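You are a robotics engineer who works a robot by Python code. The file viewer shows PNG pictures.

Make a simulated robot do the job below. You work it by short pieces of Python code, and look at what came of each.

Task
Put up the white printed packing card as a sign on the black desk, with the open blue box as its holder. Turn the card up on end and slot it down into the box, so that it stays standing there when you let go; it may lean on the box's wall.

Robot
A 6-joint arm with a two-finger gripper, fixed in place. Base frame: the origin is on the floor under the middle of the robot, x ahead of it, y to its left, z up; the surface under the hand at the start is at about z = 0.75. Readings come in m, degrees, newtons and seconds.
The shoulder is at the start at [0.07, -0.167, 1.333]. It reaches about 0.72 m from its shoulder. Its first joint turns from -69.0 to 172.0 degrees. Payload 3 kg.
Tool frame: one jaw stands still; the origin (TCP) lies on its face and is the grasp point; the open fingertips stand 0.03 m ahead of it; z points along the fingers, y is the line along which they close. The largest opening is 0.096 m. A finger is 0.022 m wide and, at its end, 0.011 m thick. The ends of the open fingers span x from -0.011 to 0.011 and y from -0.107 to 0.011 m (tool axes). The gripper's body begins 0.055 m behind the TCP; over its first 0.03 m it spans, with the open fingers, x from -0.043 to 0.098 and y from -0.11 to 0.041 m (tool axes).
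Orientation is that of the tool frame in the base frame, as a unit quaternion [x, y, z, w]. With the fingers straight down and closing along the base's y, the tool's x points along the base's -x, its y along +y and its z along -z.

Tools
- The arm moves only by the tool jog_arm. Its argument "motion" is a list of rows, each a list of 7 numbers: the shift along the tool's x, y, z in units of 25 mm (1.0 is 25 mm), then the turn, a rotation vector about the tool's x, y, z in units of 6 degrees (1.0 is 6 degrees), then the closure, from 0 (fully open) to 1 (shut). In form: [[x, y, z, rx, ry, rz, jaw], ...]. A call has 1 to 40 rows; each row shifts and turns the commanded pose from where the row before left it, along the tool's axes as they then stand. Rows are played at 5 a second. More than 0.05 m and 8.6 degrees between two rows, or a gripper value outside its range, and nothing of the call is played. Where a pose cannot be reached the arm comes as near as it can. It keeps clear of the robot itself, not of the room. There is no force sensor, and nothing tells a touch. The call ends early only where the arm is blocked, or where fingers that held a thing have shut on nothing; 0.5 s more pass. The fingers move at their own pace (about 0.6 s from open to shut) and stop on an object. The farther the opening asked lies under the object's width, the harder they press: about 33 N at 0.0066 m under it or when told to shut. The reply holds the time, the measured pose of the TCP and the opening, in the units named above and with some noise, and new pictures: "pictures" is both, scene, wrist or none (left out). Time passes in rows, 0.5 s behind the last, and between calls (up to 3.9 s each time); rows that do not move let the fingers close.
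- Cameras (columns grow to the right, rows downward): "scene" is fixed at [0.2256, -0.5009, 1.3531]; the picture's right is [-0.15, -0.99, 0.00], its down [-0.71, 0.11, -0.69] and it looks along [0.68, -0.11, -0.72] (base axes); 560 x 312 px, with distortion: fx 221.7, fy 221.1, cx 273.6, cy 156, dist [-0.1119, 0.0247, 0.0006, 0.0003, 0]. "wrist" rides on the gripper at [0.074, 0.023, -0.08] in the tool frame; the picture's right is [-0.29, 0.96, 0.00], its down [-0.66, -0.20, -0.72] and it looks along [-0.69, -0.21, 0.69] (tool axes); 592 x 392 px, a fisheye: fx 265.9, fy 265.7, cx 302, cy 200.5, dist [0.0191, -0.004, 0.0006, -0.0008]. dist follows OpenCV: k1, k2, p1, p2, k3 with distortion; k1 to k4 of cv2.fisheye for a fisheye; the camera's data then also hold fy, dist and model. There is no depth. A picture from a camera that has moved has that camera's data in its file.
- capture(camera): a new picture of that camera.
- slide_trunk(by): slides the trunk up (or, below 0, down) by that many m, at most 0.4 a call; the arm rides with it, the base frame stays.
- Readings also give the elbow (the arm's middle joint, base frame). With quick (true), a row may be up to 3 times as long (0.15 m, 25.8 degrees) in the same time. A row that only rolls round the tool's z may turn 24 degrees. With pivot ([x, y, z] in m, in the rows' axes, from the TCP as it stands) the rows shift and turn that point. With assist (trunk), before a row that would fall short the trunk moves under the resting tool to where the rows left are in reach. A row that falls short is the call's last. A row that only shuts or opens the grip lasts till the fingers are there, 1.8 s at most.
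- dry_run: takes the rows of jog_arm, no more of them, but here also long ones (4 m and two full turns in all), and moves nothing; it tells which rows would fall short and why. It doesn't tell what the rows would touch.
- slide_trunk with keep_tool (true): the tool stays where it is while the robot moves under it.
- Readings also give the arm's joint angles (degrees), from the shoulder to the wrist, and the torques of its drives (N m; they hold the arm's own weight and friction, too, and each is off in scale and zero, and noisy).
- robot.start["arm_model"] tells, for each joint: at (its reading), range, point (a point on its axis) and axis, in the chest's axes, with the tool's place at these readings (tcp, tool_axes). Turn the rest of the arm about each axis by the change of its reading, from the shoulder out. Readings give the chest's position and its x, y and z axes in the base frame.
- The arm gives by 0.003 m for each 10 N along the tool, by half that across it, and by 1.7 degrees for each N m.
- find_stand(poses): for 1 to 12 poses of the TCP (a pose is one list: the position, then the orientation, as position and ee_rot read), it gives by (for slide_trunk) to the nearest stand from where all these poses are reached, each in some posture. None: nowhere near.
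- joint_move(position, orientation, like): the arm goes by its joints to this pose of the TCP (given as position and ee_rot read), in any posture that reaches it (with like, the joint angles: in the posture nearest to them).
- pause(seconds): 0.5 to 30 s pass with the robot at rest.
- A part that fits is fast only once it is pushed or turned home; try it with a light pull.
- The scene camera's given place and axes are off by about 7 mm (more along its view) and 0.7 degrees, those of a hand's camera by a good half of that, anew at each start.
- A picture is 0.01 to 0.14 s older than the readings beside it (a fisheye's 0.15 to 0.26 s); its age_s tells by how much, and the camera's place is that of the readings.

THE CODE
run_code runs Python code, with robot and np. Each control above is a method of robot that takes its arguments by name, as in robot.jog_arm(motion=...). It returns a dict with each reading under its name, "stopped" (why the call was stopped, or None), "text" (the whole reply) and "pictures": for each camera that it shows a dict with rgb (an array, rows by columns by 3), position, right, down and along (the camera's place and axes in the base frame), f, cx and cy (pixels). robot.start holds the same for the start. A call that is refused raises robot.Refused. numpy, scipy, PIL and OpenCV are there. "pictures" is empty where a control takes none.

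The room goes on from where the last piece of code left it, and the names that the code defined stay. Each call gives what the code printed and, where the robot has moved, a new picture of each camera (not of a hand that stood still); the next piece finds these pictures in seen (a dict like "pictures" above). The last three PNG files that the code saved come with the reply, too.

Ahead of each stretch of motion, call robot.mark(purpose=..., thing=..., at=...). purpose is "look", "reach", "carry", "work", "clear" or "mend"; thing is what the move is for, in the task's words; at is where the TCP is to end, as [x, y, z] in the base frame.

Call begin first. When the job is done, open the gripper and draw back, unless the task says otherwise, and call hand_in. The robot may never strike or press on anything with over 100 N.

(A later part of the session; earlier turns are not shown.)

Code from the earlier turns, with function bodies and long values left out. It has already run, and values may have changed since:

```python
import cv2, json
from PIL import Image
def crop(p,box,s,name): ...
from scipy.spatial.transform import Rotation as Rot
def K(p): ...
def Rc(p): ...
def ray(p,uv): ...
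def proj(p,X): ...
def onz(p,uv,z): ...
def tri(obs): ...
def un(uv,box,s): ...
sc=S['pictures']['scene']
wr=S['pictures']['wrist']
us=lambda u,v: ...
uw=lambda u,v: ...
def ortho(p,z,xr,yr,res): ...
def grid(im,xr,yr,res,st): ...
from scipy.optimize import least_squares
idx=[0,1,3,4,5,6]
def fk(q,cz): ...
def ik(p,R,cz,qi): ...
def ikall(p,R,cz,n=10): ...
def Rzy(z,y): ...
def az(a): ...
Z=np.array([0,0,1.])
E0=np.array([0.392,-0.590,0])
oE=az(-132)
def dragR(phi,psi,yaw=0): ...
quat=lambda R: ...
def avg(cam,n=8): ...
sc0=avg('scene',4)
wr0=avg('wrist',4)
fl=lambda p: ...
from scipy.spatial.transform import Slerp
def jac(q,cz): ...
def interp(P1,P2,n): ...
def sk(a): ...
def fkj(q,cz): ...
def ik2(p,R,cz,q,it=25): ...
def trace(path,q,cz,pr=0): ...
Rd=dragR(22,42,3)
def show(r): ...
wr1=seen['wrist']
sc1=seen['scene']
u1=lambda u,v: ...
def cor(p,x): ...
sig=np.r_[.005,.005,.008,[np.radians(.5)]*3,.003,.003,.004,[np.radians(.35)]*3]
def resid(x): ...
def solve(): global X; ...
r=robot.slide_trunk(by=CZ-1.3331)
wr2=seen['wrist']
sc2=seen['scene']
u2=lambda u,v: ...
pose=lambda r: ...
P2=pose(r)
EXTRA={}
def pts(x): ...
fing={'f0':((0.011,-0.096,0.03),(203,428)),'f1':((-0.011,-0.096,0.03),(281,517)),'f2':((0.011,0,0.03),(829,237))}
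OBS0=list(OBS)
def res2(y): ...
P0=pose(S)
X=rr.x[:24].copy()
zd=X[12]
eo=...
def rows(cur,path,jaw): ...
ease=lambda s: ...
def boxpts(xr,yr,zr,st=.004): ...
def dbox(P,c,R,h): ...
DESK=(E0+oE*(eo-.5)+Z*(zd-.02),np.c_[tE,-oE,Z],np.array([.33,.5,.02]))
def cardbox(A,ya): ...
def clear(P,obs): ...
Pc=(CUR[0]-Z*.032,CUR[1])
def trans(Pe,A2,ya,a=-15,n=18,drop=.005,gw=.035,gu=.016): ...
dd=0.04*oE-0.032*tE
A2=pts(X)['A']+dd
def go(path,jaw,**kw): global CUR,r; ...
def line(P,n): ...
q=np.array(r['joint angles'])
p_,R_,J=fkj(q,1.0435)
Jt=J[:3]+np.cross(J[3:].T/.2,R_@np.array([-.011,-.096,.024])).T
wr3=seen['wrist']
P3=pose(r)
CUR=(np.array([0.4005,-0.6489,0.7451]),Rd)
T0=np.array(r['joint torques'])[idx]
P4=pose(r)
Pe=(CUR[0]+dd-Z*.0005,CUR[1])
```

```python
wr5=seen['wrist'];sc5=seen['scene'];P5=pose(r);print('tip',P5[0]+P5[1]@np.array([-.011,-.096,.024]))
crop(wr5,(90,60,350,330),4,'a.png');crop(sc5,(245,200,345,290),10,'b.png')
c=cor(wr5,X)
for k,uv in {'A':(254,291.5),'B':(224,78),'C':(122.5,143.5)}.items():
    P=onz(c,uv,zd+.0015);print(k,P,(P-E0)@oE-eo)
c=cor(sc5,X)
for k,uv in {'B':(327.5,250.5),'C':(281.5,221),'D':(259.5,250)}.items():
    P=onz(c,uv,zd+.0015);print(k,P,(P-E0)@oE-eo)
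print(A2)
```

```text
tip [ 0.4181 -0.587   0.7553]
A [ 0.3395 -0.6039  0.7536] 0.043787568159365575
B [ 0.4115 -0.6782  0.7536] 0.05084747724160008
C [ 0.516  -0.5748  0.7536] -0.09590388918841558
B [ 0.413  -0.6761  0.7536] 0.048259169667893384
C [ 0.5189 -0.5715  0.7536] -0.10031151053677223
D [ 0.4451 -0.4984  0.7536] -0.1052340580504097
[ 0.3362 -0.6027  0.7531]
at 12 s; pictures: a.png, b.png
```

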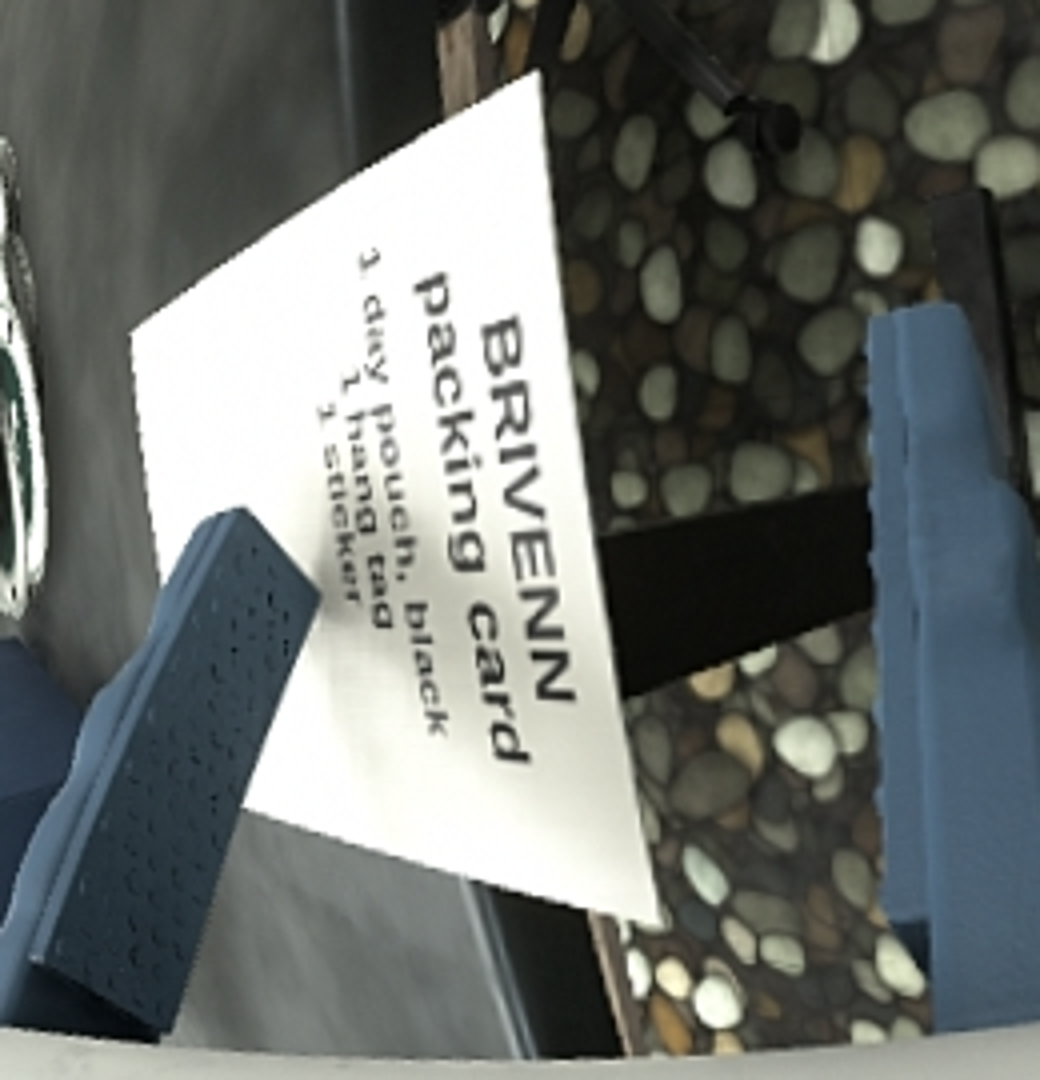

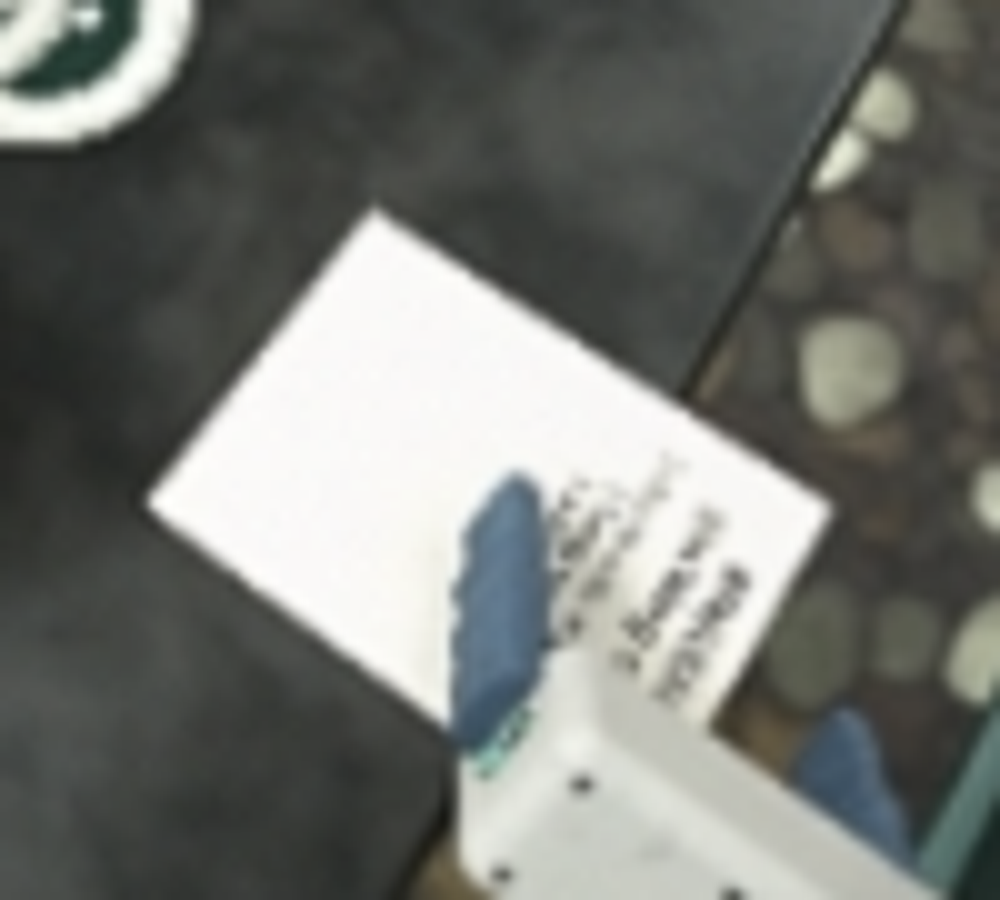

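```python
A2=np.array([0.3395,-0.603,zd]);ya=44.5
def trans(Pe,A2,ya,a=-15,n=18,drop=.005,gw=.035,gu=.015):
    G=(np.array([A2[0],A2[1],zd-drop])+az(ya-90)*gw+az(ya)*gu,Rzy(az(a),-Z))
    sl=Slerp([0,1],Rot.from_matrix([Pe[1],G[1]]));path=[]
    for s in np.linspace(0,1,n+1)[1:]:
        p=Pe[0]+(G[0]-Pe[0])*ease((s-.1)/.9)
        p[2]=Pe[0][2]+.006*ease(s/.11)+(zd-.010-Pe[0][2]-.006)*ease((s-.15)/.4)+(.010-drop)*ease((s-.65)/.35)
        path.append((p,sl(ease((s-.05)/.95)).as_matrix()))
    return path
tp=trans(CUR,A2,ya)
print(np.min([list(clear(P,{'card':cardbox(A2,ya),'desk':DESK}).values()) for P in tp[1:]],0))
G=(tp[-1][0]+Z*.005,tp[-1][1])
cb=cardbox(A2,ya);cT=(G[1].T@(cb[0]-G[0]),G[1].T@cb[1])   # card in tool: centre, axes (w,u,n)
bc=np.array([X[18],X[19],zd]);bl=az(X[20]);bm=az(X[20]+90)
BOX=(bc+Z*.0435,np.c_[bl,bm,Z],np.array([.064,.0435,.0435]))
def toolfor(bottom,lean=0):
    Rcard=Rot.from_rotvec(bl*np.radians(lean)).as_matrix()@np.c_[bl,-Z,bm];c=bottom-Rcard[:,1]*.0745
    R=Rcard@cT[1].T;return (c-R@cT[0],R)
H=toolfor(bc+Z*(.087+.025))
def carry(G,H,n=28):
    sl=Slerp([0,1],Rot.from_matrix([G[1],H[1]]));path=[]
    for s in np.linspace(0,1,n+1)[1:]:
        p=G[0]+(H[0]-G[0])*ease((s-.1)/.9);p[2]=G[0][2]+(H[0][2]-G[0][2])*ease(s/.85)
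        path.append((p,sl(ease((s-.08)/.92)).as_matrix()))
    return path
cp=carry(G,H);L_=toolfor(bc+Z*.004)
CP=boxpts((-.0525,.0525),(-.0745,.0745),(0,0),.008)
def cardpts(P): return P[0]+(cT[0]+CP@cT[1].T)@P[1].T
print([(round(1000*dbox(cardpts(P),*BOX)),round(1000*(cardpts(P)[:,2].min()-zd))) for P in cp])
full=tp+[G]+cp+interp(H,L_,4)
_=trace(full,np.array(r['joint angles']),1.0435,2)
sub=tp[1::2]+[G]+cp[1::2]+interp(H,L_,4)
print(robot.dry_run(motion=rows(CUR,sub,0))['text'])
```

```text
[ 5  8  5  6 17 17 48 20]
[(68, 2), (68, 5), (68, 11), (67, 16), (63, 22), (58, 27), (52, 32), (44, 38), (34, 43), (24, 47), (13, 52), (2, 56), (-5, 61), (-7, 66), (-6, 71), (-3, 76), (0, 81), (4, 87), (8, 93), (13, 98), (17, 103), (20, 107), (23, 110), (24, 111), (24, 111), (24, 111), (25, 112), (25, 112)]
0 [ 0.35  -0.657  0.742] [-20.  70.   0.  39. -34.  35. -44.] 0.0 0.017 elb [ 0.07 -0.41  0.95]
2 [ 0.35  -0.657  0.745] [-21.  70.   0.  40. -29.  35. -45.] 0.0001 0.015 elb [ 0.06 -0.41  0.95]
4 [ 0.352 -0.653  0.744] [-20.  68.   0.  40. -22.  36. -48.] 0.0 0.016 elb [ 0.06 -0.41  0.94]
6 [ 0.356 -0.648  0.743] [-19.  65.   0.  40. -13.  37. -50.] 0.0 0.016 elb [ 0.06 -0.41  0.93]
8 [ 0.36  -0.641  0.742] [-17.  61.   0.  41.  -2.  38. -53.] 0.0 0.016 elb [ 0.06 -0.4   0.91]
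10 [ 0.365 -0.633  0.742] [-16.  57.   0.  43.   8.  39. -55.] 0.0 0.016 elb [ 0.06 -0.39  0.9 ]
12 [ 0.369 -0.626  0.743] [-15.  54.   0.  45.  18.  40. -57.] 0.0 0.017 elb [ 0.06 -0.38  0.89]
14 [ 0.372 -0.621  0.745] [-15.  53.   0.  48.  26.  41. -60.] 0.0 0.017 elb [ 0.06 -0.38  0.88]
16 [ 0.374 -0.618  0.747] [-15.  52.   0.  51.  32.  41. -62.] 0.0 0.018 elb [ 0.05 -0.37  0.88]
18 [ 0.375 -0.617  0.752] [-18.  53.   0.  54.  37.  40. -64.] 0.0 0.018 elb [ 0.05 -0.38  0.89]
20 [ 0.375 -0.617  0.757] [-20.  55.   0.  57.  42.  39. -67.] 0.0 0.018 elb [ 0.04 -0.38  0.89]
22 [ 0.376 -0.616  0.771] [-26.  60.   0.  63.  51.  39. -73.] 0.0 0.018 elb [ 0.04 -0.39  0.91]
24 [ 0.381 -0.607  0.791] [-35.  68.   0.  71.  64.  42. -82.] 0.0 0.017 elb [ 0.04 -0.41  0.95]
26 [ 0.39  -0.593  0.817] [-60.  90.   0.  78.  92.  60. -92.] 0.0005 -0.0 elb [ 0.09 -0.43  1.02]
28 [ 0.402 -0.573  0.846] [ -44.   81.    0.   85.   79.   45. -107.] 0.0479 -0.005 elb [ 0.06 -0.43  0.99]
30 [ 0.417 -0.549  0.877] [ -36.   80.    0.   94.   80.   34. -123.] 0.0928 -0.006 elb [ 0.07 -0.43  0.99]
32 [ 0.433 -0.523  0.907] [ -27.   80.    0.  100.   82.   21. -136.] 0.1217 -0.006 elb [ 0.07 -0.43  0.99]
34 [ 0.45  -0.496  0.936] [ -18.   81.    0.  102.   75.    8. -138.] 0.1239 -0.009 elb [ 0.08 -0.43  1.  ]
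36 [ 0.466 -0.47   0.961] [-10.  77.   0.  71. -24.  39. -52.] 0.0699 -0.005 elb [ 0.09 -0.42  0.98]
38 [ 0.481 -0.445  0.981] [-11.  87.   0.  75. -24.  38. -55.] 0.0499 0.004 elb [ 0.09 -0.43  1.02]
40 [ 0.495 -0.424  0.994] [ 11.  78.   0.  72. -53.  53. -46.] 0.0162 -0.006 elb [ 0.11 -0.42  1.  ]
42 [ 0.505 -0.407  0.998] [ -4.  92.   0.  77. -32.  46. -61.] 0.0 -0.017 elb [ 0.1  -0.43  1.05]
44 [ 0.512 -0.396  0.998] [-11.  99.   0.  78. -23.  43. -68.] 0.0 -0.028 elb [ 0.11 -0.43  1.08]
46 [ 0.515 -0.391  0.998] [-13. 102.   0.  79. -20.  42. -71.] 0.0 -0.031 elb [ 0.11 -0.42  1.09]
48 [ 0.515 -0.391  0.944] [-21.  99.   0.  81. -14.  36. -80.] 0.0001 -0.027 elb [ 0.11 -0.43  1.07]
50 [ 0.515 -0.391  0.89 ] [ -33.  101.    0.   85.    7.   30. -101.] 0.0001 -0.026 elb [ 0.12 -0.43  1.07]
would fall short: row 15, 16, 17, 18, 19, 20, 21, 22, 23, 24, 25, 26, 27, 28 (row 15: the arm can't take that pose from this posture; short by 0.039 m and 10.0 degrees; another posture of the arm reaches the last pose; with assist the robot looks for a place from which the rows are in reach)
at 12 s; pictures: scene, wrist
```

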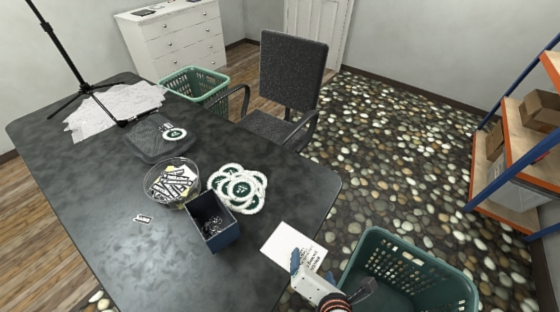

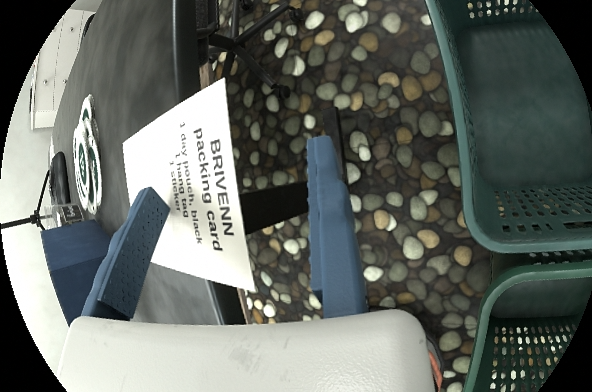

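```python
qG=trace(tp+[G],np.array(r['joint angles']),1.0435)[-1][0]
def carry(G,H,n=22):
    sl=Slerp([0,1],Rot.from_matrix([G[1],H[1]]));path=[]
    for s in np.linspace(0,1,n+1)[1:]:
        p=G[0]+(H[0]-G[0])*ease(s);p[2]=G[0][2]+(H[0][2]-G[0][2])*ease(s/.7)
        path.append((p,sl(ease(s)).as_matrix()))
    return path
for up in (.15,.2,.24):
    print('up',up)
    cp=carry((G[0]+Z*up,G[1]),H)
    print([(round(1000*dbox(cardpts(P),*BOX))) for P in cp])
    _=trace(cp+interp(H,L_,4),qG,1.0435+up,3)
```

```text
up 0.15
[92, 89, 84, 79, 73, 67, 63, 58, 53, 48, 43, 39, 36, 33, 29, 26, 24, 24, 24, 24, 25, 25]
0 [ 0.376 -0.616  0.903] [-18.  53.   0.  55.  37.  40. -65.] 0.0 0.018 elb [ 0.05 -0.38  1.04]
3 [ 0.387 -0.598  0.918] [-22.  56.   0.  60.  38.  41. -72.] 0.0 0.019 elb [ 0.04 -0.39  1.05]
6 [ 0.408 -0.563  0.944] [-27.  62.   0.  68.  38.  41. -84.] 0.0 0.017 elb [ 0.04 -0.4   1.07]
9 [ 0.435 -0.52   0.971] [-35.  73.   0.  76.  41.  41. -99.] 0.0 0.007 elb [ 0.05 -0.42  1.12]
12 [ 0.464 -0.474  0.992] [-28.  75.   0.  77.  16.  36. -95.] 0.0047 -0.003 elb [ 0.06 -0.42  1.12]
15 [ 0.489 -0.433  0.998] [ -39.   92.    0.   85.   30.   33. -115.] 0.0001 -0.017 elb [ 0.1  -0.43  1.18]
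18 [ 0.508 -0.403  0.998] [ -43.  102.    0.   88.   34.   29. -123.] 0.0 -0.027 elb [ 0.13 -0.42  1.22]
21 [ 0.515 -0.391  0.998] [ -44.  106.    0.   89.   34.   28. -126.] 0.0 -0.03 elb [ 0.14 -0.42  1.23]
24 [ 0.515 -0.391  0.917] [ -66.  123.    0.   85.   78.   42. -156.] 0.0205 -0.05 elb [ 0.21 -0.39  1.23]
25 [ 0.515 -0.391  0.89 ] [ -66.  127.    0.   82.   84.   47. -159.] 0.0881 -0.052 elb [ 0.22 -0.38  1.23]
up 0.2
[131, 127, 122, 114, 106, 98, 89, 80, 70, 61, 53, 45, 39, 34, 29, 26, 24, 24, 24, 24, 25, 25]
0 [ 0.376 -0.616  0.953] [-18.  53.   0.  54.  37.  40. -64.] 0.0 0.018 elb [ 0.05 -0.38  1.09]
3 [ 0.387 -0.598  0.96 ] [-18.  53.   0.  55.  31.  42. -68.] 0.0 0.02 elb [ 0.05 -0.38  1.09]
6 [ 0.408 -0.563  0.972] [-17.  54.   0.  57.  20.  44. -75.] 0.0 0.022 elb [ 0.05 -0.38  1.09]
9 [ 0.435 -0.52   0.985] [-15.  56.   0.  59.   4.  45. -80.] 0.0 0.026 elb [ 0.06 -0.38  1.09]
12 [ 0.464 -0.474  0.995] [-10.  57.   0.  60. -17.  45. -81.] 0.0 0.032 elb [ 0.07 -0.39  1.1 ]
15 [ 0.489 -0.433  0.998] [ -1.  56.   0.  61. -42.  48. -78.] 0.0 0.043 elb [ 0.1  -0.39  1.1 ]
18 [ 0.508 -0.403  0.998] [  7.  54.   0.  61. -63.  52. -76.] 0.0 0.052 elb [ 0.12 -0.38  1.1 ]
21 [ 0.515 -0.391  0.998] [ 10.  53.   0.  62. -70.  54. -75.] 0.0 0.056 elb [ 0.12 -0.38  1.09]
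24 [ 0.515 -0.391  0.917] [ 15.  43.   0.  46. -71.  54. -91.] 0.0 0.052 elb [ 0.14 -0.35  1.06]
25 [ 0.515 -0.391  0.89 ] [ 18.  40.   0.  38. -71.  55. -98.] 0.0 0.045 elb [ 0.16 -0.34  1.06]
up 0.24
[166, 162, 154, 145, 135, 123, 110, 97, 84, 72, 60, 50, 41, 35, 29, 26, 24, 24, 24, 24, 25, 25]
0 [ 0.376 -0.616  0.992] [-17.  53.   0.  54.  36.  40. -64.] 0.0 0.018 elb [ 0.05 -0.38  1.13]
3 [ 0.387 -0.598  0.993] [-14.  51.   0.  51.  26.  43. -66.] 0.0 0.02 elb [ 0.06 -0.37  1.12]
6 [ 0.408 -0.563  0.995] [-10.  50.   0.  47.  11.  48. -70.] 0.0 0.024 elb [ 0.07 -0.37  1.11]
9 [ 0.435 -0.52   0.996] [ -5.  49.   0.  46.  -7.  52. -78.] 0.0 0.029 elb [ 0.08 -0.37  1.11]
12 [ 0.464 -0.474  0.998] [ -1.  50.   0.  49. -26.  52. -83.] 0.0 0.037 elb [ 0.09 -0.37  1.11]
15 [ 0.489 -0.433  0.998] [  4.  50.   0.  52. -47.  52. -84.] 0.0 0.046 elb [ 0.11 -0.37  1.12]
18 [ 0.508 -0.403  0.998] [  9.  49.   0.  54. -64.  53. -83.] 0.0 0.054 elb [ 0.13 -0.37  1.12]
21 [ 0.515 -0.391  0.998] [ 12.  48.   0.  55. -71.  54. -82.] 0.0 0.057 elb [ 0.13 -0.36  1.12]
24 [ 0.515 -0.391  0.917] [  20.   38.    0.   33.  -71.   56. -102.] 0.0001 0.041 elb [ 0.17 -0.33  1.1 ]
25 [ 0.515 -0.391  0.89 ] [  27.   35.    0.   18.  -70.   58. -113.] 0.0 0.023 elb [ 0.19 -0.32  1.1 ]
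at 12 s; pictures: none, as the robot has not moved
```

```python
robot.mark(purpose='reach',thing='white printed packing card',at=fl(G[0]))
jw=0.65*ease((np.linspace(0,1,len(tp)+1)[1:]-.5)/.5)
go(tp,jw)
```

```text
stopped None | time_s 16.2 | position [0.3748, -0.6184, 0.7467] | ee_rot [-0.434, 0.561, -0.559, 0.43] | opening 0.0358 | joint angles [-15.2, 51.7, 0.0, 51.4, 33.0, 40.7, -62.3] | joint torques [2.97, 10.91, 0.11, 1.72, -0.26, 1.05, 0.08] | elbow [0.0551, -0.3737, 0.8833] | chest position [-0.0002, -0.003, 1.0438] | 
  err mm [ 0.1 -0.9 -0.4] deg [-0.33 -0.3  -0.16]
at 16 s; pictures: scene, wrist
```

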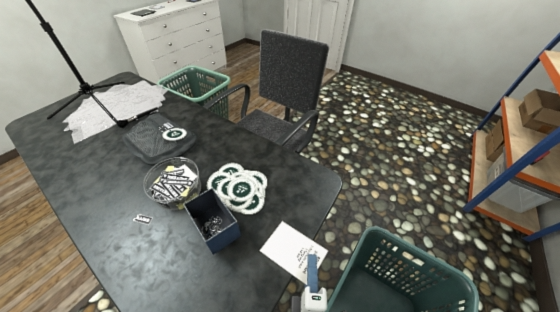

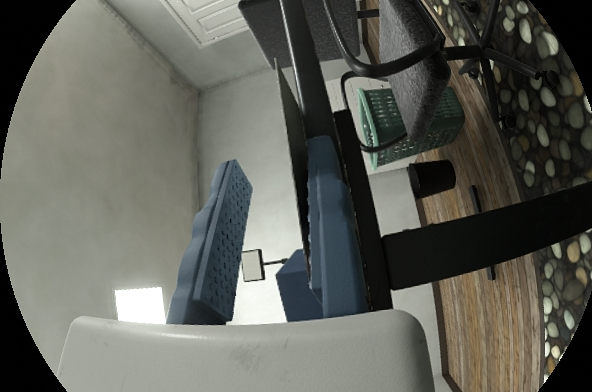

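```python
wr6=seen['wrist'];sc6=seen['scene'];P6=pose(r)
crop(wr6,(220,40,380,330),4,'a.png');crop(sc6,(245,210,345,310),10,'b.png')
c=cor(wr6,X)
for dz in (0,.002):print(proj(c,[A2+Z*dz,A2+az(ya-90)*.105+Z*dz]))
```

```text
[[291.3735 278.6503]
 [261.4759  54.8183]]
[[286.1365 279.3644]
 [257.7704  56.1165]]
at 16 s; pictures: a.png, b.png
```

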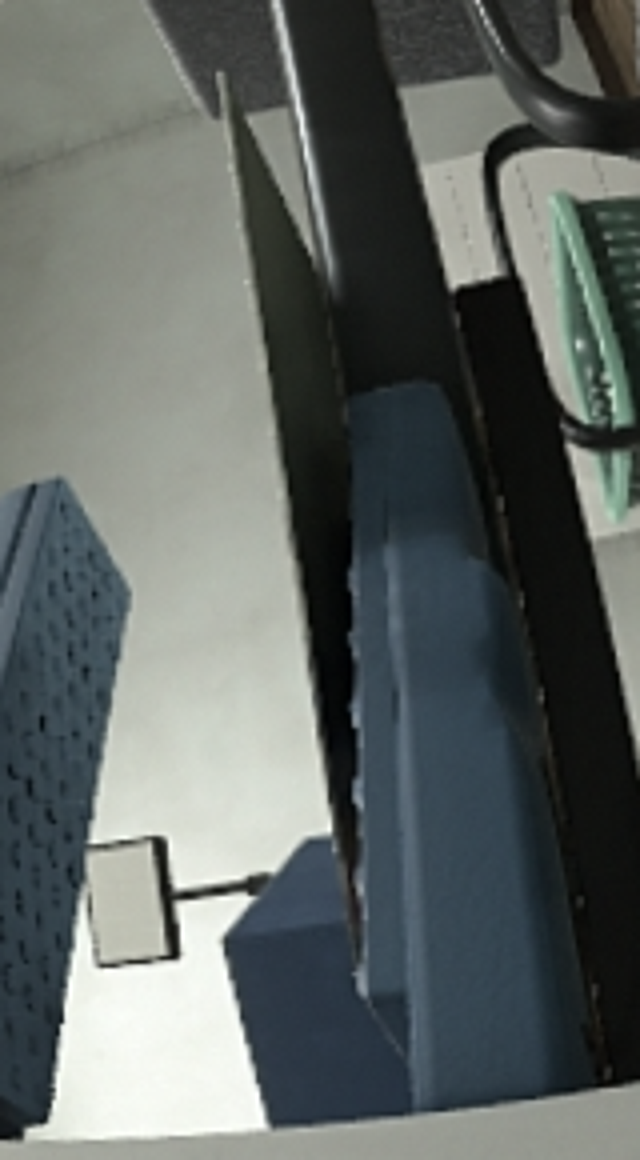

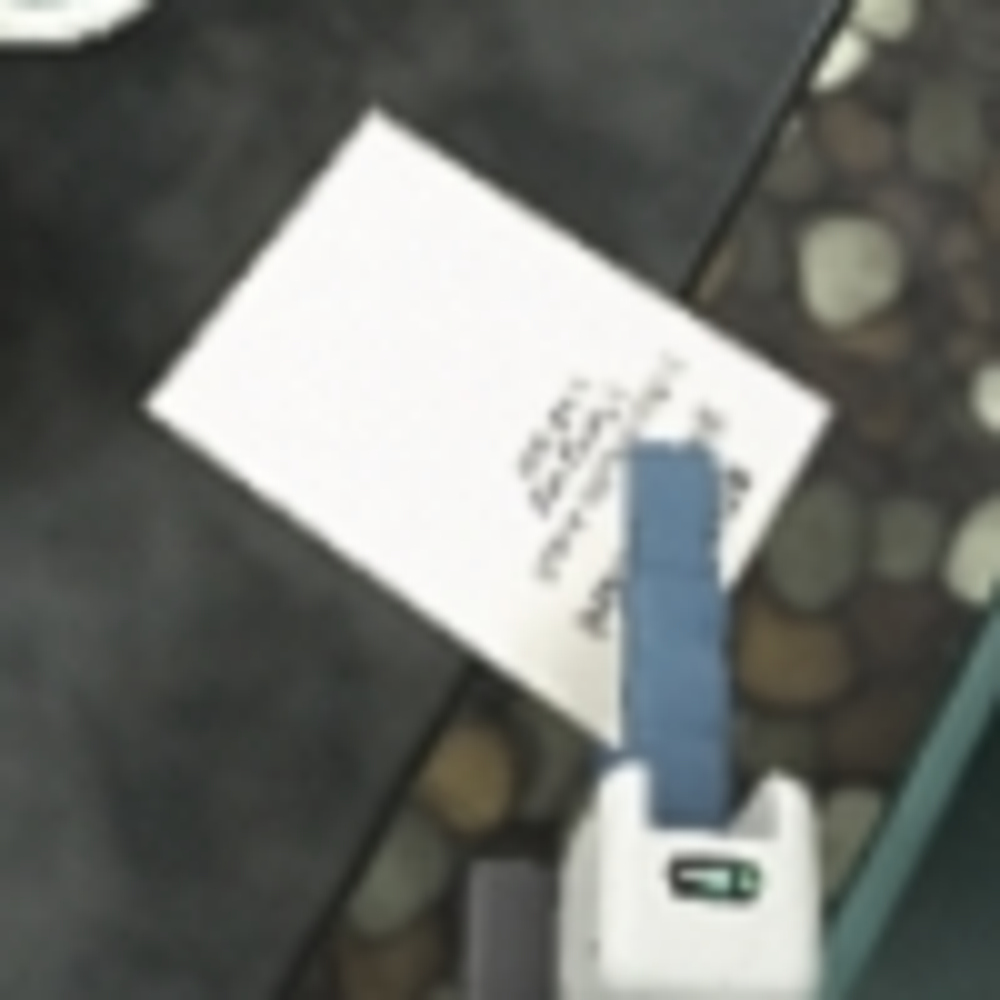

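```python
u5=lambda u,v:un((u,v),(90,60),4);u6=lambda u,v:un((u,v),(220,40),4);s5=lambda u,v:un((u,v),(245,200),10)
OBS=OBS0+[(wr2,k,u2(*uv)) for k,(t,uv) in fing.items()]
OBS+=[(wr5,k,u5(*v)) for k,v in {'A2':(661,924),'B2':(538,69),'C2':(131,332)}.items()]
OBS+=[(sc5,k,s5(*v)) for k,v in {'B2':(833,508),'C2':(375,204),'D2':(144,503)}.items()]
OBS+=[(wr6,'B2',u6(220,72)),(wr6,'g0',u6(62,477)),(wr6,'g1',u6(131,598))]
def res2(y,tzs=.005):
    x=y[:27];tz,hw,gy=y[27:30]
    for k,t in {'f0':(hw,-.096-gy,tz),'f1':(-hw,-.096-gy,tz),'f2':(hw,gy,tz)}.items(): EXTRA[k]=P2[0]+P2[1]@np.array(t)
    for k,t in {'g0':(hw,-.0358-gy,tz),'g1':(-hw,-.0358-gy,tz)}.items(): EXTRA[k]=P6[0]+P6[1]@np.array(t)
    return np.r_[resid(x),(tz-.03)/tzs,(hw-.011)/.001,gy/.001]
y0=np.r_[X[:24],.3395,-.603,44.5,.03,.011,0]
for tzs in (.0001,.005):
    rr=least_squares(res2,y0,x_scale='jac',args=(tzs,));sd=np.sqrt(np.diag(np.linalg.inv(rr.jac.T@rr.jac)))
    print(rr.x[:12]/sig,rr.x[12:],rr.cost,sep='\n');print((rr.fun[:-15]*.5).round(1)[-32:])
for w_,P_ in ((wr,P0),(wr2,P2),(wr3,P3),(wr5,P5),(wr6,P6)): print(P_[1].T@(w_['position']-P_[0]),P_[1].T@w_['along'],P_[1].T@w_['right'])
c=cor(wr6,rr.x);Q=pts(rr.x[:27]);print(proj(c,[Q['A2']+(Q['B2']-Q['A2'])*s for s in (0,.25,.5,1)]),u6(358,985),u6(320,740),u6(283,480))
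```

```text
[ 0.199   0.9366  2.5786 -1.2793 -0.0423 -0.1428 -1.9916 -2.158   1.3464
 -0.3893  0.7296 -0.668 ]
[ 0.7474  0.3937 -0.5954 45.3762  0.103   0.1469  0.5326 -0.3834 29.5649
  0.1265  0.0863  0.086   0.3466 -0.6042 45.1293  0.0299  0.0109 -0.0013]
135.20591948046103
[ 0.4  0.2  0.4 -0.  -0.2 -0.1 -0.1  0.   2.6 -1.9  3.5 -0.1  0.7  2.
 -0.7  0.8 -0.8  0.9 -1.1  0.3 -0.1  0.1 -0.   1.1  0.8 -0.1  1.  -2.5
 -2.6 -0.5 -2.1 -0.3]
[-0.062   0.9831  2.6348 -1.5249  0.2749  1.2066 -2.3052  0.2778  1.0397
  1.2759  0.7046  1.1081]
[ 0.7492  0.3908 -0.5907 44.6485  0.1035  0.1467  0.532  -0.383  28.965
  0.1261  0.0855  0.0875  0.3438 -0.5991 44.423   0.0214  0.0104 -0.0022]
87.22218887026915
[ 0.5 -0.2  0.6 -0.4  0.1 -0.3  0.   0.2  1.3 -0.   2.1  1.3  0.7  1.2
 -0.8  0.4 -0.8  1.  -0.9  0.4 -0.   0.1 -0.1  1.   0.4  0.1 -0.2 -2.2
 -1.4 -0.7 -0.9 -0.8]
[ 0.0753  0.0227 -0.079 ] [-0.6923 -0.2136  0.6894] [-0.2942  0.9557  0.0005]
[ 0.0745  0.0213 -0.081 ] [-0.6912 -0.2111  0.6912] [-0.2903  0.957   0.0021]
[ 0.0734  0.0246 -0.0788] [-0.6919 -0.2129  0.6898] [-0.2927  0.9563  0.0016]
[ 0.0725  0.0228 -0.0791] [-0.6911 -0.2117  0.691 ] [-0.2922  0.9564  0.0008]
[ 0.073   0.0262 -0.081 ] [-0.6904 -0.212   0.6916] [-0.2921  0.9564  0.0019]
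[[310.4797 279.3738]
 [298.9804 209.2799]
 [288.855  146.5224]
 [274.456   55.4642]] (309.125, 285.875) (299.625, 224.625) (290.375, 159.625)
at 16 s; pictures: none, as the robot has not moved
```

```python
cs=[robot.capture(camera='wrist') for _ in range(10)]
print(cs[0].keys());print(cs[0]['text'])
pp=np.array([a['pictures']['wrist']['position'] for a in cs]);print(pp.mean(0),pp.std(0),wr6['position'],CUR[0]+CUR[1]@np.array([.074,.023,-.08]))
print(np.array([a['pictures']['wrist']['along'] for a in cs]).std(0))
```

```text
dict_keys(['stopped', 'text', 'taken', 'pictures'])
taken
[ 0.2778 -0.6685  0.7212] [0. 0. 0.] [ 0.2778 -0.6685  0.7212] [ 0.2783 -0.6682  0.7241]
[0. 0. 0.]
at 16 s; pictures: none, as the robot has not moved
```

```python
VIEWS=[wr0,wr1,wr2,wr5,wr6]
for i,v in enumerate(VIEWS): v['vid']=i
DV=np.zeros((12,6))
_cor=cor
def cor(p,x):
    o=_cor(p,x)
    if 'vid' in p:
        d_=DV[p['vid']];o['position']=o['position']+d_[:3];Rr=Rot.from_rotvec(d_[3:]).as_matrix()
        for k in ('right','down','along'):o[k]=Rr@o[k]
    return o
# hand camera in the tool frame, for the fingertips
wt=dict(wr0);wt.pop('vid');al_=np.array([-.6912,-.2122,.6908]);ri_=np.array([-.2925,.9563,.0012]);wt.update(position=np.array([.074,.023,-.08]),along=al_,right=ri_,down=np.cross(al_,ri_))
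OBS=[(wt if k[0] in 'fg' else p,k,uv) for p,k,uv in OBS]
def res3(y,tzs=.005):
    x=y[:27];tz,hw,gy=y[27:30];n=len(VIEWS);DV[:n]=y[30:30+6*n].reshape(n,6)
    EXTRA.update({k:np.array(t) for k,t in {'f0':(hw,-.096-gy,tz),'f1':(-hw,-.096-gy,tz),'f2':(hw,gy,tz),'g0':(hw,-.0358-gy,tz),'g1':(-hw,-.0358-gy,tz)}.items()})
    Q=pts(x);c=cor(wr6,x);nn=np.cross(Q['A2']-c['position'],Q['B2']-c['position']);nn/=np.linalg.norm(nn)
    ed=[ray(c,u6(*uv))@nn*266/.5 for uv in ((356,975),(320,740),(283,480))]
    touch=[((P[0]+P[1]@np.array([-hw,-.096,tz]))[2]-x[12]-.0007)/.002 for P in (P4,P5)]
    return np.r_[resid(x),ed,touch,(tz-.03)/tzs,(hw-.011)/.001,gy/.001,(DV[:n]/np.r_[[.001]*3,[.002]*3]).ravel()]
y0=np.r_[X[:24],.3395,-.603,44.5,.03,.011,0,np.zeros(30)]
for tzs in (.0001,.005):
    rr=least_squares(res3,y0,x_scale='jac',args=(tzs,));sd=np.sqrt(np.diag(np.linalg.inv(rr.jac.T@rr.jac)))
    print(rr.x[:12]/sig,rr.x[12:30],sd[12:30],rr.cost,DV[:5,:3]*1000,sep='\n')
```

```text
[ 0.0693  0.836   2.0197 -1.1357  0.1257  0.1007 -1.7179 -1.5868  0.4698
  0.0574  0.4495  0.0603]
[ 0.7482  0.3909 -0.5948 45.0747  0.1052  0.1489  0.5322 -0.3828 29.3537
  0.1271  0.0865  0.087   0.3448 -0.6029 44.8966  0.03    0.0109  0.001 ]
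[0.0006 0.0008 0.0008 0.185  0.0005 0.0007 0.0008 0.0008 0.2194 0.0006
 0.0005 0.0006 0.0009 0.0008 0.2046 0.0001 0.0002 0.0002]
26.734145132663933
[[ 1.0595  0.2749  0.5418]
 [ 0.2888  0.8244 -0.5226]
 [-1.0919 -0.6867  0.2291]
 [-0.1405  0.5142  0.0988]
 [-0.1673 -0.9047  0.8705]]
[ 0.0425  0.8006  1.8777 -1.1643  0.1485  0.2248 -1.7287 -1.1107  0.2206
  0.2127  0.4169  0.1575]
[ 0.7491  0.39   -0.5943 45.0233  0.1053  0.149   0.5316 -0.3825 29.3056
  0.1271  0.0864  0.0872  0.3439 -0.6023 44.8463  0.0282  0.0109  0.0009]
[0.0009 0.001  0.0008 0.189  0.0005 0.0007 0.0009 0.0008 0.2223 0.0006
 0.0005 0.0006 0.0011 0.0009 0.208  0.0014 0.0002 0.0002]
25.85763005215241
[[ 0.768   0.49    0.2933]
 [ 0.373   0.8038 -0.5178]
 [-0.9298 -0.7977  0.1425]
 [ 0.0146  0.4906 -0.0094]
 [-0.2708 -0.9711  1.4778]]
at 16 s; pictures: none, as the robot has not moved
```

```python
rr=least_squares(res3,y0,x_scale='jac',args=(.0001,));res3(rr.x);X=rr.x[:27].copy();Y3=rr.x.copy();zd=X[12]
A2=np.array([X[24],X[25],zd]);ya=X[26]
G=(CUR[0]+Z*.002,CUR[1])
go([G,G,G],[.8,1,1])
```

```text
stopped None | time_s 17.0 | position [0.3744, -0.6176, 0.7512] | ee_rot [0.431, -0.56, 0.56, -0.433] | opening 0.0008 | joint angles [-16.0, 52.4, 0.0, 52.2, 34.2, 40.7, -62.4] | joint torques [0.86, 8.69, 0.03, 1.14, -0.62, -0.07, -0.14] | elbow [0.0523, -0.375, 0.8847] | chest position [-0.0006, -0.0026, 1.0452] | 
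  err mm [-0.3 -0.1  2.1] deg [ 0.1  -0.3   0.13]
at 17 s; pictures: scene, wrist
```

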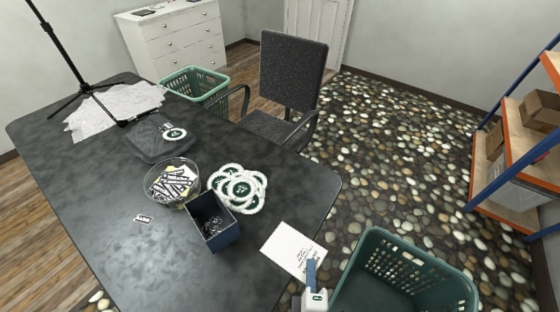

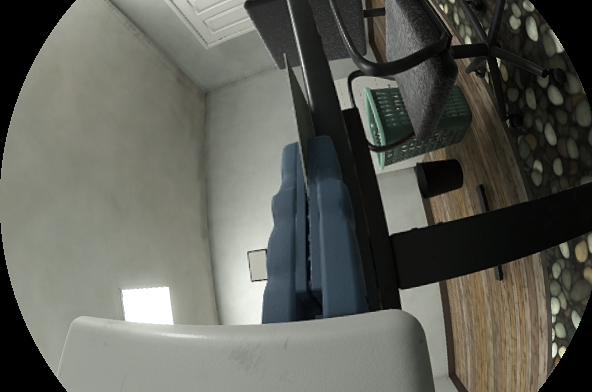

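```python
wr7=seen['wrist'];sc7=seen['scene'];P7=pose(r)
cb=cardbox(A2,ya);c_=G[1].T@(cb[0]-G[0]);c_[1]=-.0004;cT=(c_,G[1].T@cb[1])
bc=np.array([X[18],X[19],zd]);bl=az(X[20]);bm=az(X[20]+90)
BOX=(bc+Z*.0435,np.c_[bl,bm,Z],np.array([.064,.0435,.0435]))
robot.mark(purpose='carry',thing='white printed packing card',at=fl(toolfor(bc+Z*.004)[0]))
r=robot.slide_trunk(by=0.21);show(r);CUR=(CUR[0]+Z*.21,CUR[1]);print(CUR[0])
```

```text
stopped None | time_s 20.1 | position [0.3754, -0.6168, 0.9566] | ee_rot [-0.433, 0.56, -0.56, 0.43] | opening 0.0008 | joint angles [-16.2, 52.3, 0.0, 52.6, 34.4, 40.4, -63.0] | joint torques [2.27, 11.71, 0.19, 2.12, -0.15, 0.87, -0.04] | elbow [0.051, -0.3766, 1.0894] | chest position [-0.0004, -0.0044, 1.2554] | 
[ 0.3747 -0.6175  0.9591]
at 20 s; pictures: scene, wrist
```

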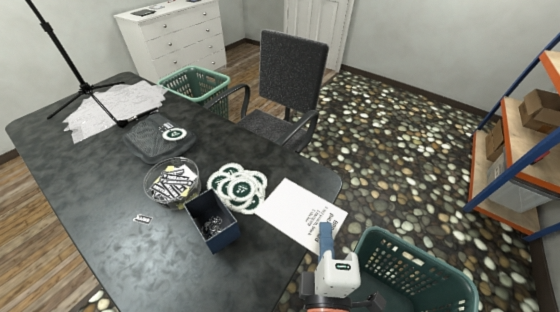

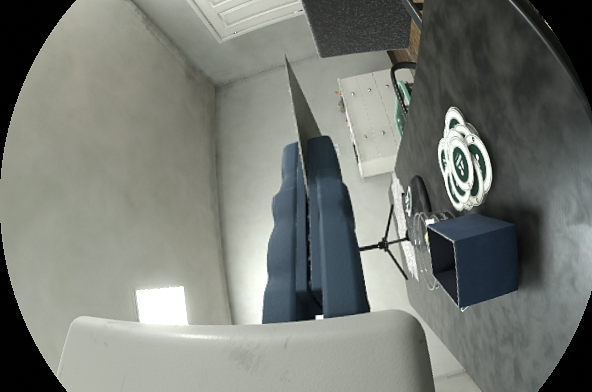

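```python
wr8=seen['wrist'];sc8=seen['scene'];P8=pose(r)
CC=np.array([[-.0525,-.0745,0],[.0525,-.0745,0],[.0525,.0745,0],[-.0525,.0745,0]])
def corners(P): return P[0]+(cT[0]+CC@cT[1].T)@P[1].T
def over(p,box,s,polys,name,gam=1):
    im=(255*(p['rgb']/255.)**gam).astype(np.uint8)
    im=np.array(Image.fromarray(im).crop(box).resize(((box[2]-box[0])*s,(box[3]-box[1])*s),Image.BICUBIC));c=cor(p,X)
    for P,col in polys:
        P=np.array(P);Q=np.concatenate([np.linspace(P[i],P[(i+1)%len(P)],10) for i in range(len(P))])
        uv=((proj(c,Q)-box[:2]+.5)*s).round().astype(np.int32);cv2.polylines(im,[uv],False,col,1)
    Image.fromarray(im).save(name)
Q=pts(X);rim=[Q['t%d'%i] for i in range(4)];bot=[Q['b%d'%i] for i in range(4)]
over(sc8,(250,165,360,275),8,[(corners(CUR),(255,0,0))],'a.png')
sca=dict(sc);sca['rgb']=np.mean([p['rgb'] for p in (sc,sc0,sc1,sc2,sc5,sc6,sc7,sc8)],0).round().astype(np.uint8)
over(sca,(175,180,255,260),12,[(rim,(255,0,0)),([b+Z*.003 for b in bot],(0,255,0))]+[([bc+bm*m+bl*.0525+Z*.003,bc+bm*m-bl*.0525+Z*.003],(255,255,0)) for m in (-.03,0,.03)],'b.png',.55)
over(wr8,(400,190,540,330),7,[(rim,(255,0,0)),(bot,(0,255,0))],'c.png',.7)
```

```text
at 20 s; pictures: a.png, b.png, c.png
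```

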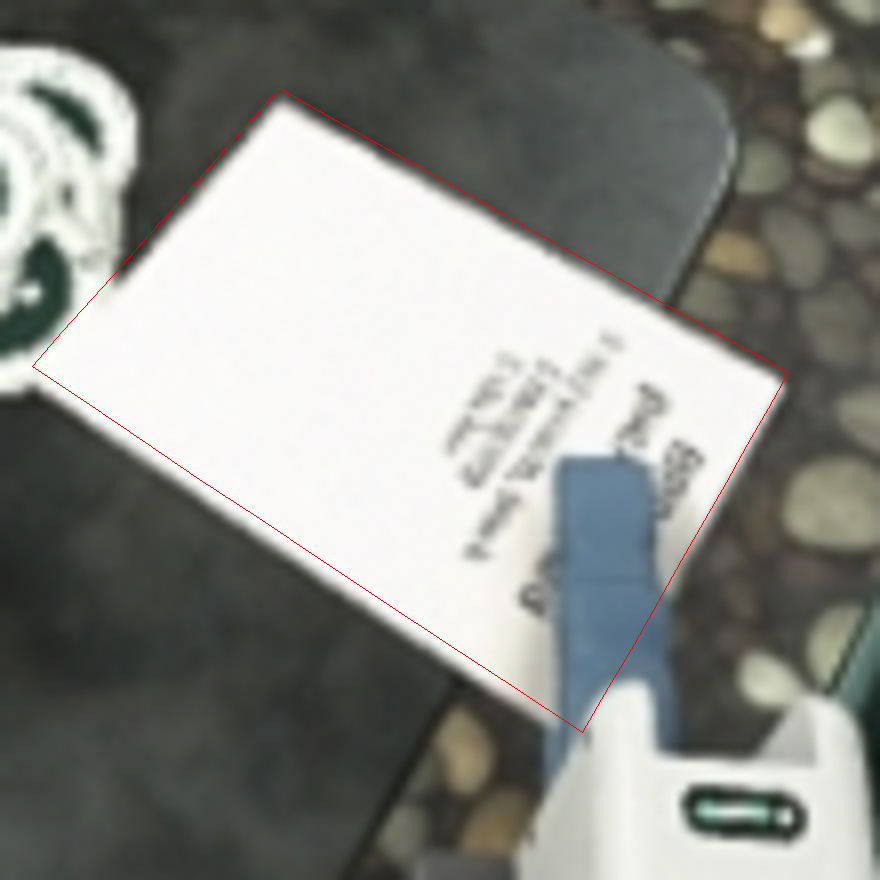

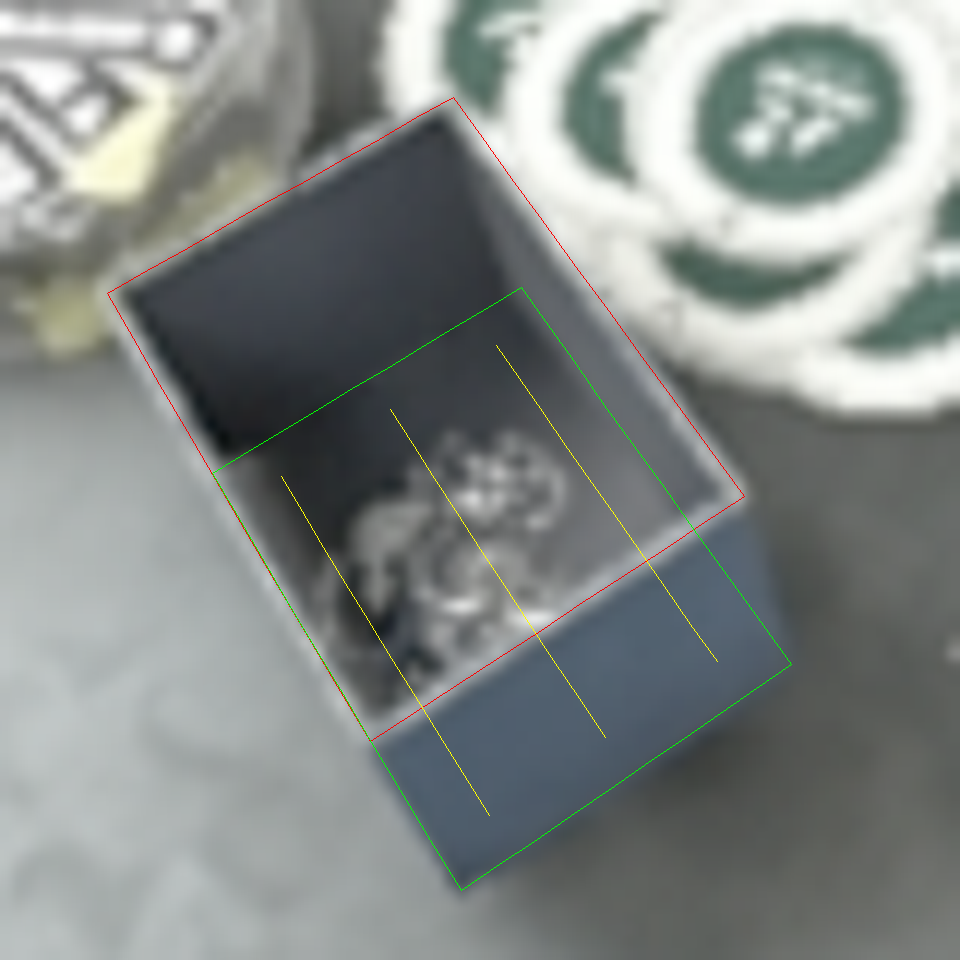

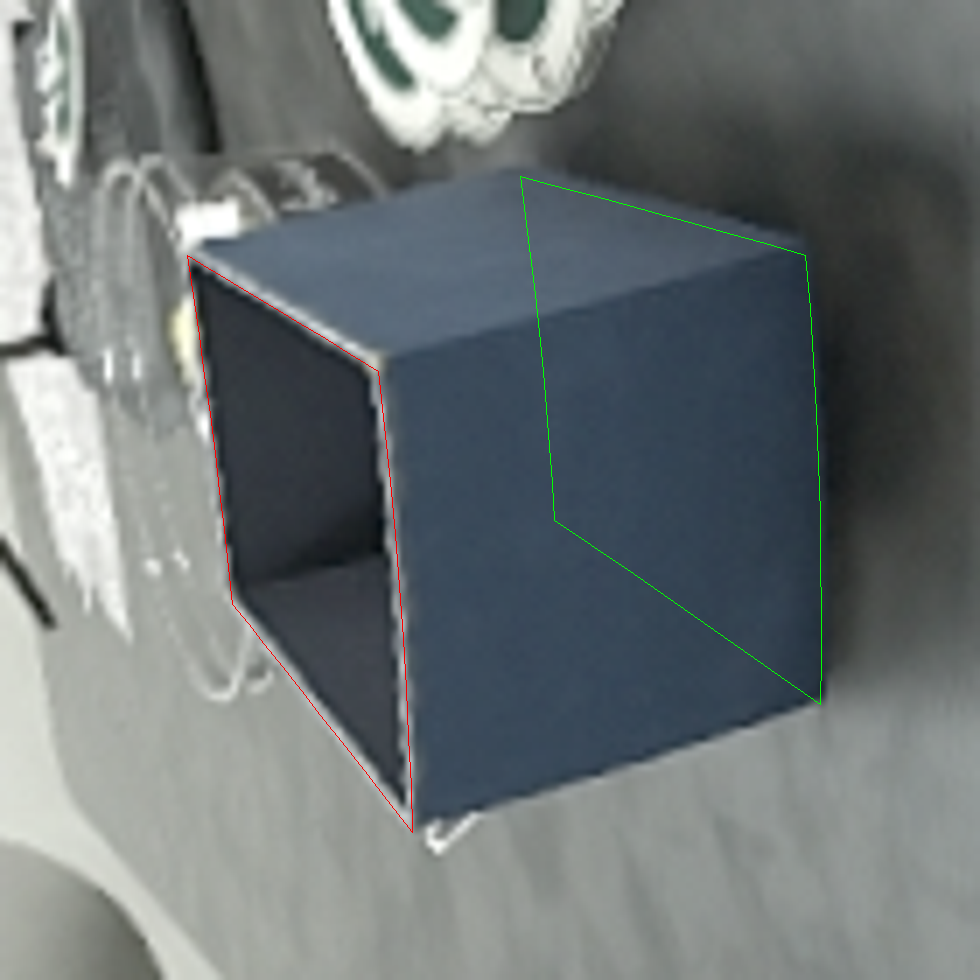

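```python
H=toolfor(bc-bm*.026+Z*(.087+.025));L_=toolfor(bc-bm*.026+Z*.003,8)
print('lean check',(corners(L_)-bc)@np.c_[bl,bm,Z])
cp=carry(CUR,H,22)
print(min(dbox(cardpts(P),*BOX) for P in cp))
rw=rows(CUR,cp+interp(H,L_,4),1);print(np.linalg.norm(np.array(rw)[:,3:6],axis=1).max()*6)
_=trace(cp+interp(H,L_,4),np.array(r['joint angles']),1.2545,4)
t=robot.dry_run(motion=rw)['text'];print(t)
if 'every row' in t: go(cp,1)
```

```text
lean check [[-0.0525 -0.0467  0.1505]
 [ 0.0525 -0.0467  0.1505]
 [ 0.0525 -0.026   0.003 ]
 [-0.0525 -0.026   0.003 ]]
0.023911491848748287
7.579317155942245
0 [ 0.376 -0.616  0.96 ] [-15.  52.   0.  52.  33.  41. -62.] 0.0 0.018 elb [ 0.05 -0.37  1.09]
4 [ 0.395 -0.591  0.969] [-12.  51.   0.  49.  21.  45. -66.] 0.0 0.021 elb [ 0.06 -0.37  1.09]
8 [ 0.43  -0.544  0.984] [ -6.  51.   0.  46.  -1.  51. -73.] 0.0 0.026 elb [ 0.08 -0.37  1.09]
12 [ 0.471 -0.49   0.996] [  3.  52.   0.  46. -28.  54. -79.] 0.0 0.034 elb [ 0.1  -0.38  1.1 ]
16 [ 0.507 -0.443  0.998] [ 13.  51.   0.  47. -56.  58. -82.] 0.0 0.044 elb [ 0.13 -0.37  1.1 ]
20 [ 0.526 -0.417  0.998] [ 20.  50.   0.  48. -73.  60. -83.] 0.0 0.049 elb [ 0.15 -0.37  1.1 ]
24 [ 0.534 -0.429  0.916] [  43.   41.    0.    9.  -79.   69. -108.] 0.1405 0.003 elb [ 0.23 -0.34  1.13]
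25 [ 0.536 -0.433  0.888] [  48.   40.    0.    6.  -79.   69. -116.] 0.2269 0.003 elb [ 0.24 -0.34  1.14]
would fall short: row 25, 26 (row 25: joint 3 at its end (1 is at the shoulder); short by 0.01 m and 1.0 degrees; the last pose is in reach with the trunk moved by -0.15 m; with assist the robot looks for a place from which the rows are in reach)
at 20 s; pictures: scene, wrist
```

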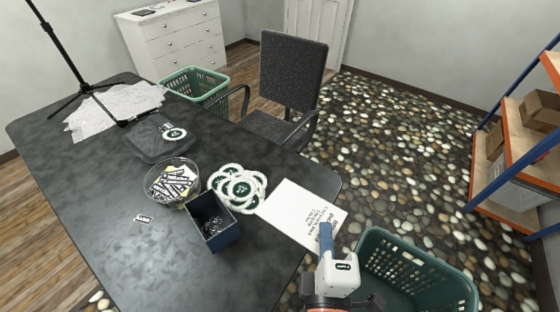

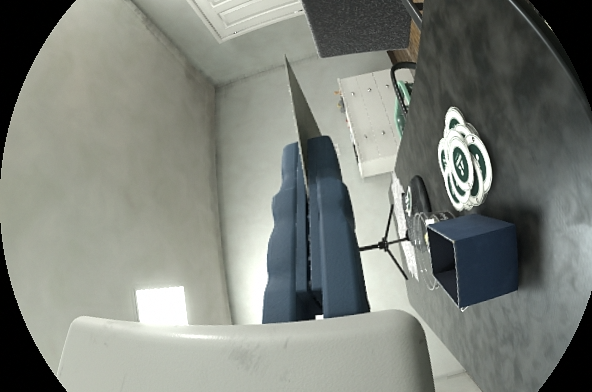

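```python
_=trace(interp((H[0]-Z*.09,H[1]),L_,3),np.array([20,50,0,48,-73,60,-83.]),1.2545-.09,1)
go(cp,1)
```

```text
0 [ 0.53  -0.422  0.902] [ 25.  48.   0.  40. -75.  64. -85.] 0.0 0.044 elb [ 0.17 -0.36  1.02]
1 [ 0.533 -0.427  0.895] [ 31.  46.   0.  32. -77.  67. -87.] 0.0 0.037 elb [ 0.19 -0.36  1.02]
2 [ 0.536 -0.433  0.888] [ 39.  45.   0.  19. -81.  71. -91.] 0.0 0.024 elb [ 0.21 -0.35  1.04]
stopped None | time_s 24.9 | position [0.5269, -0.4158, 0.9978] | ee_rot [0.838, 0.219, 0.483, -0.124] | opening 0.0008 | joint angles [19.2, 49.8, 0.0, 49.2, -73.2, 59.3, -82.1] | joint torques [7.41, 9.4, -0.04, 4.5, 1.47, 0.02, 0.18] | elbow [0.151, -0.3651, 1.1036] | chest position [0.0007, -0.0042, 1.2556] | 
  err mm [ 0.2  0.4 -0.5] deg [-0.27 -0.04 -0.09]
at 25 s; pictures: scene, wrist
```

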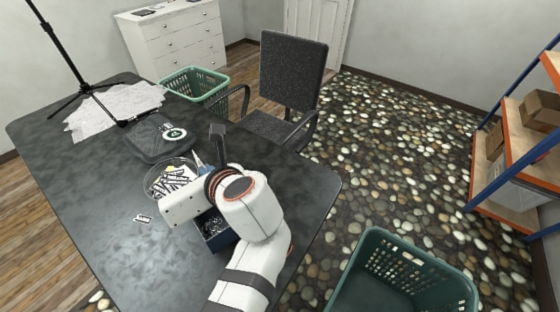

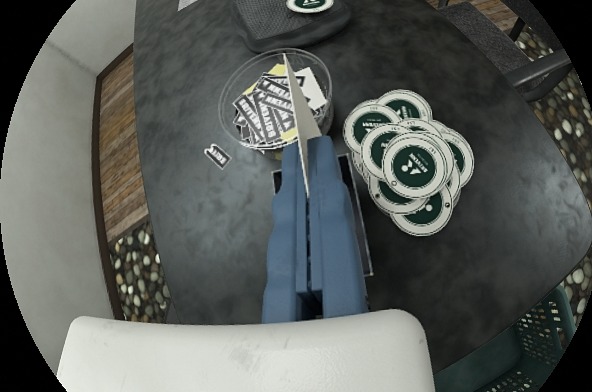

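```python
wr9=seen['wrist'];sc9=seen['scene'];P9=pose(r)
over(wr9,(240,40,400,310),4,[(rim,(255,0,0)),(corners(CUR),(255,255,0))],'a.png',.7)
over(sc9,(165,135,265,260),8,[(rim,(255,0,0)),(corners(CUR),(255,255,0))],'b.png',.7)
crop(wr9,(260,140,390,290),7,'c.png')
```

```text
at 25 s; pictures: a.png, b.png, c.png
```

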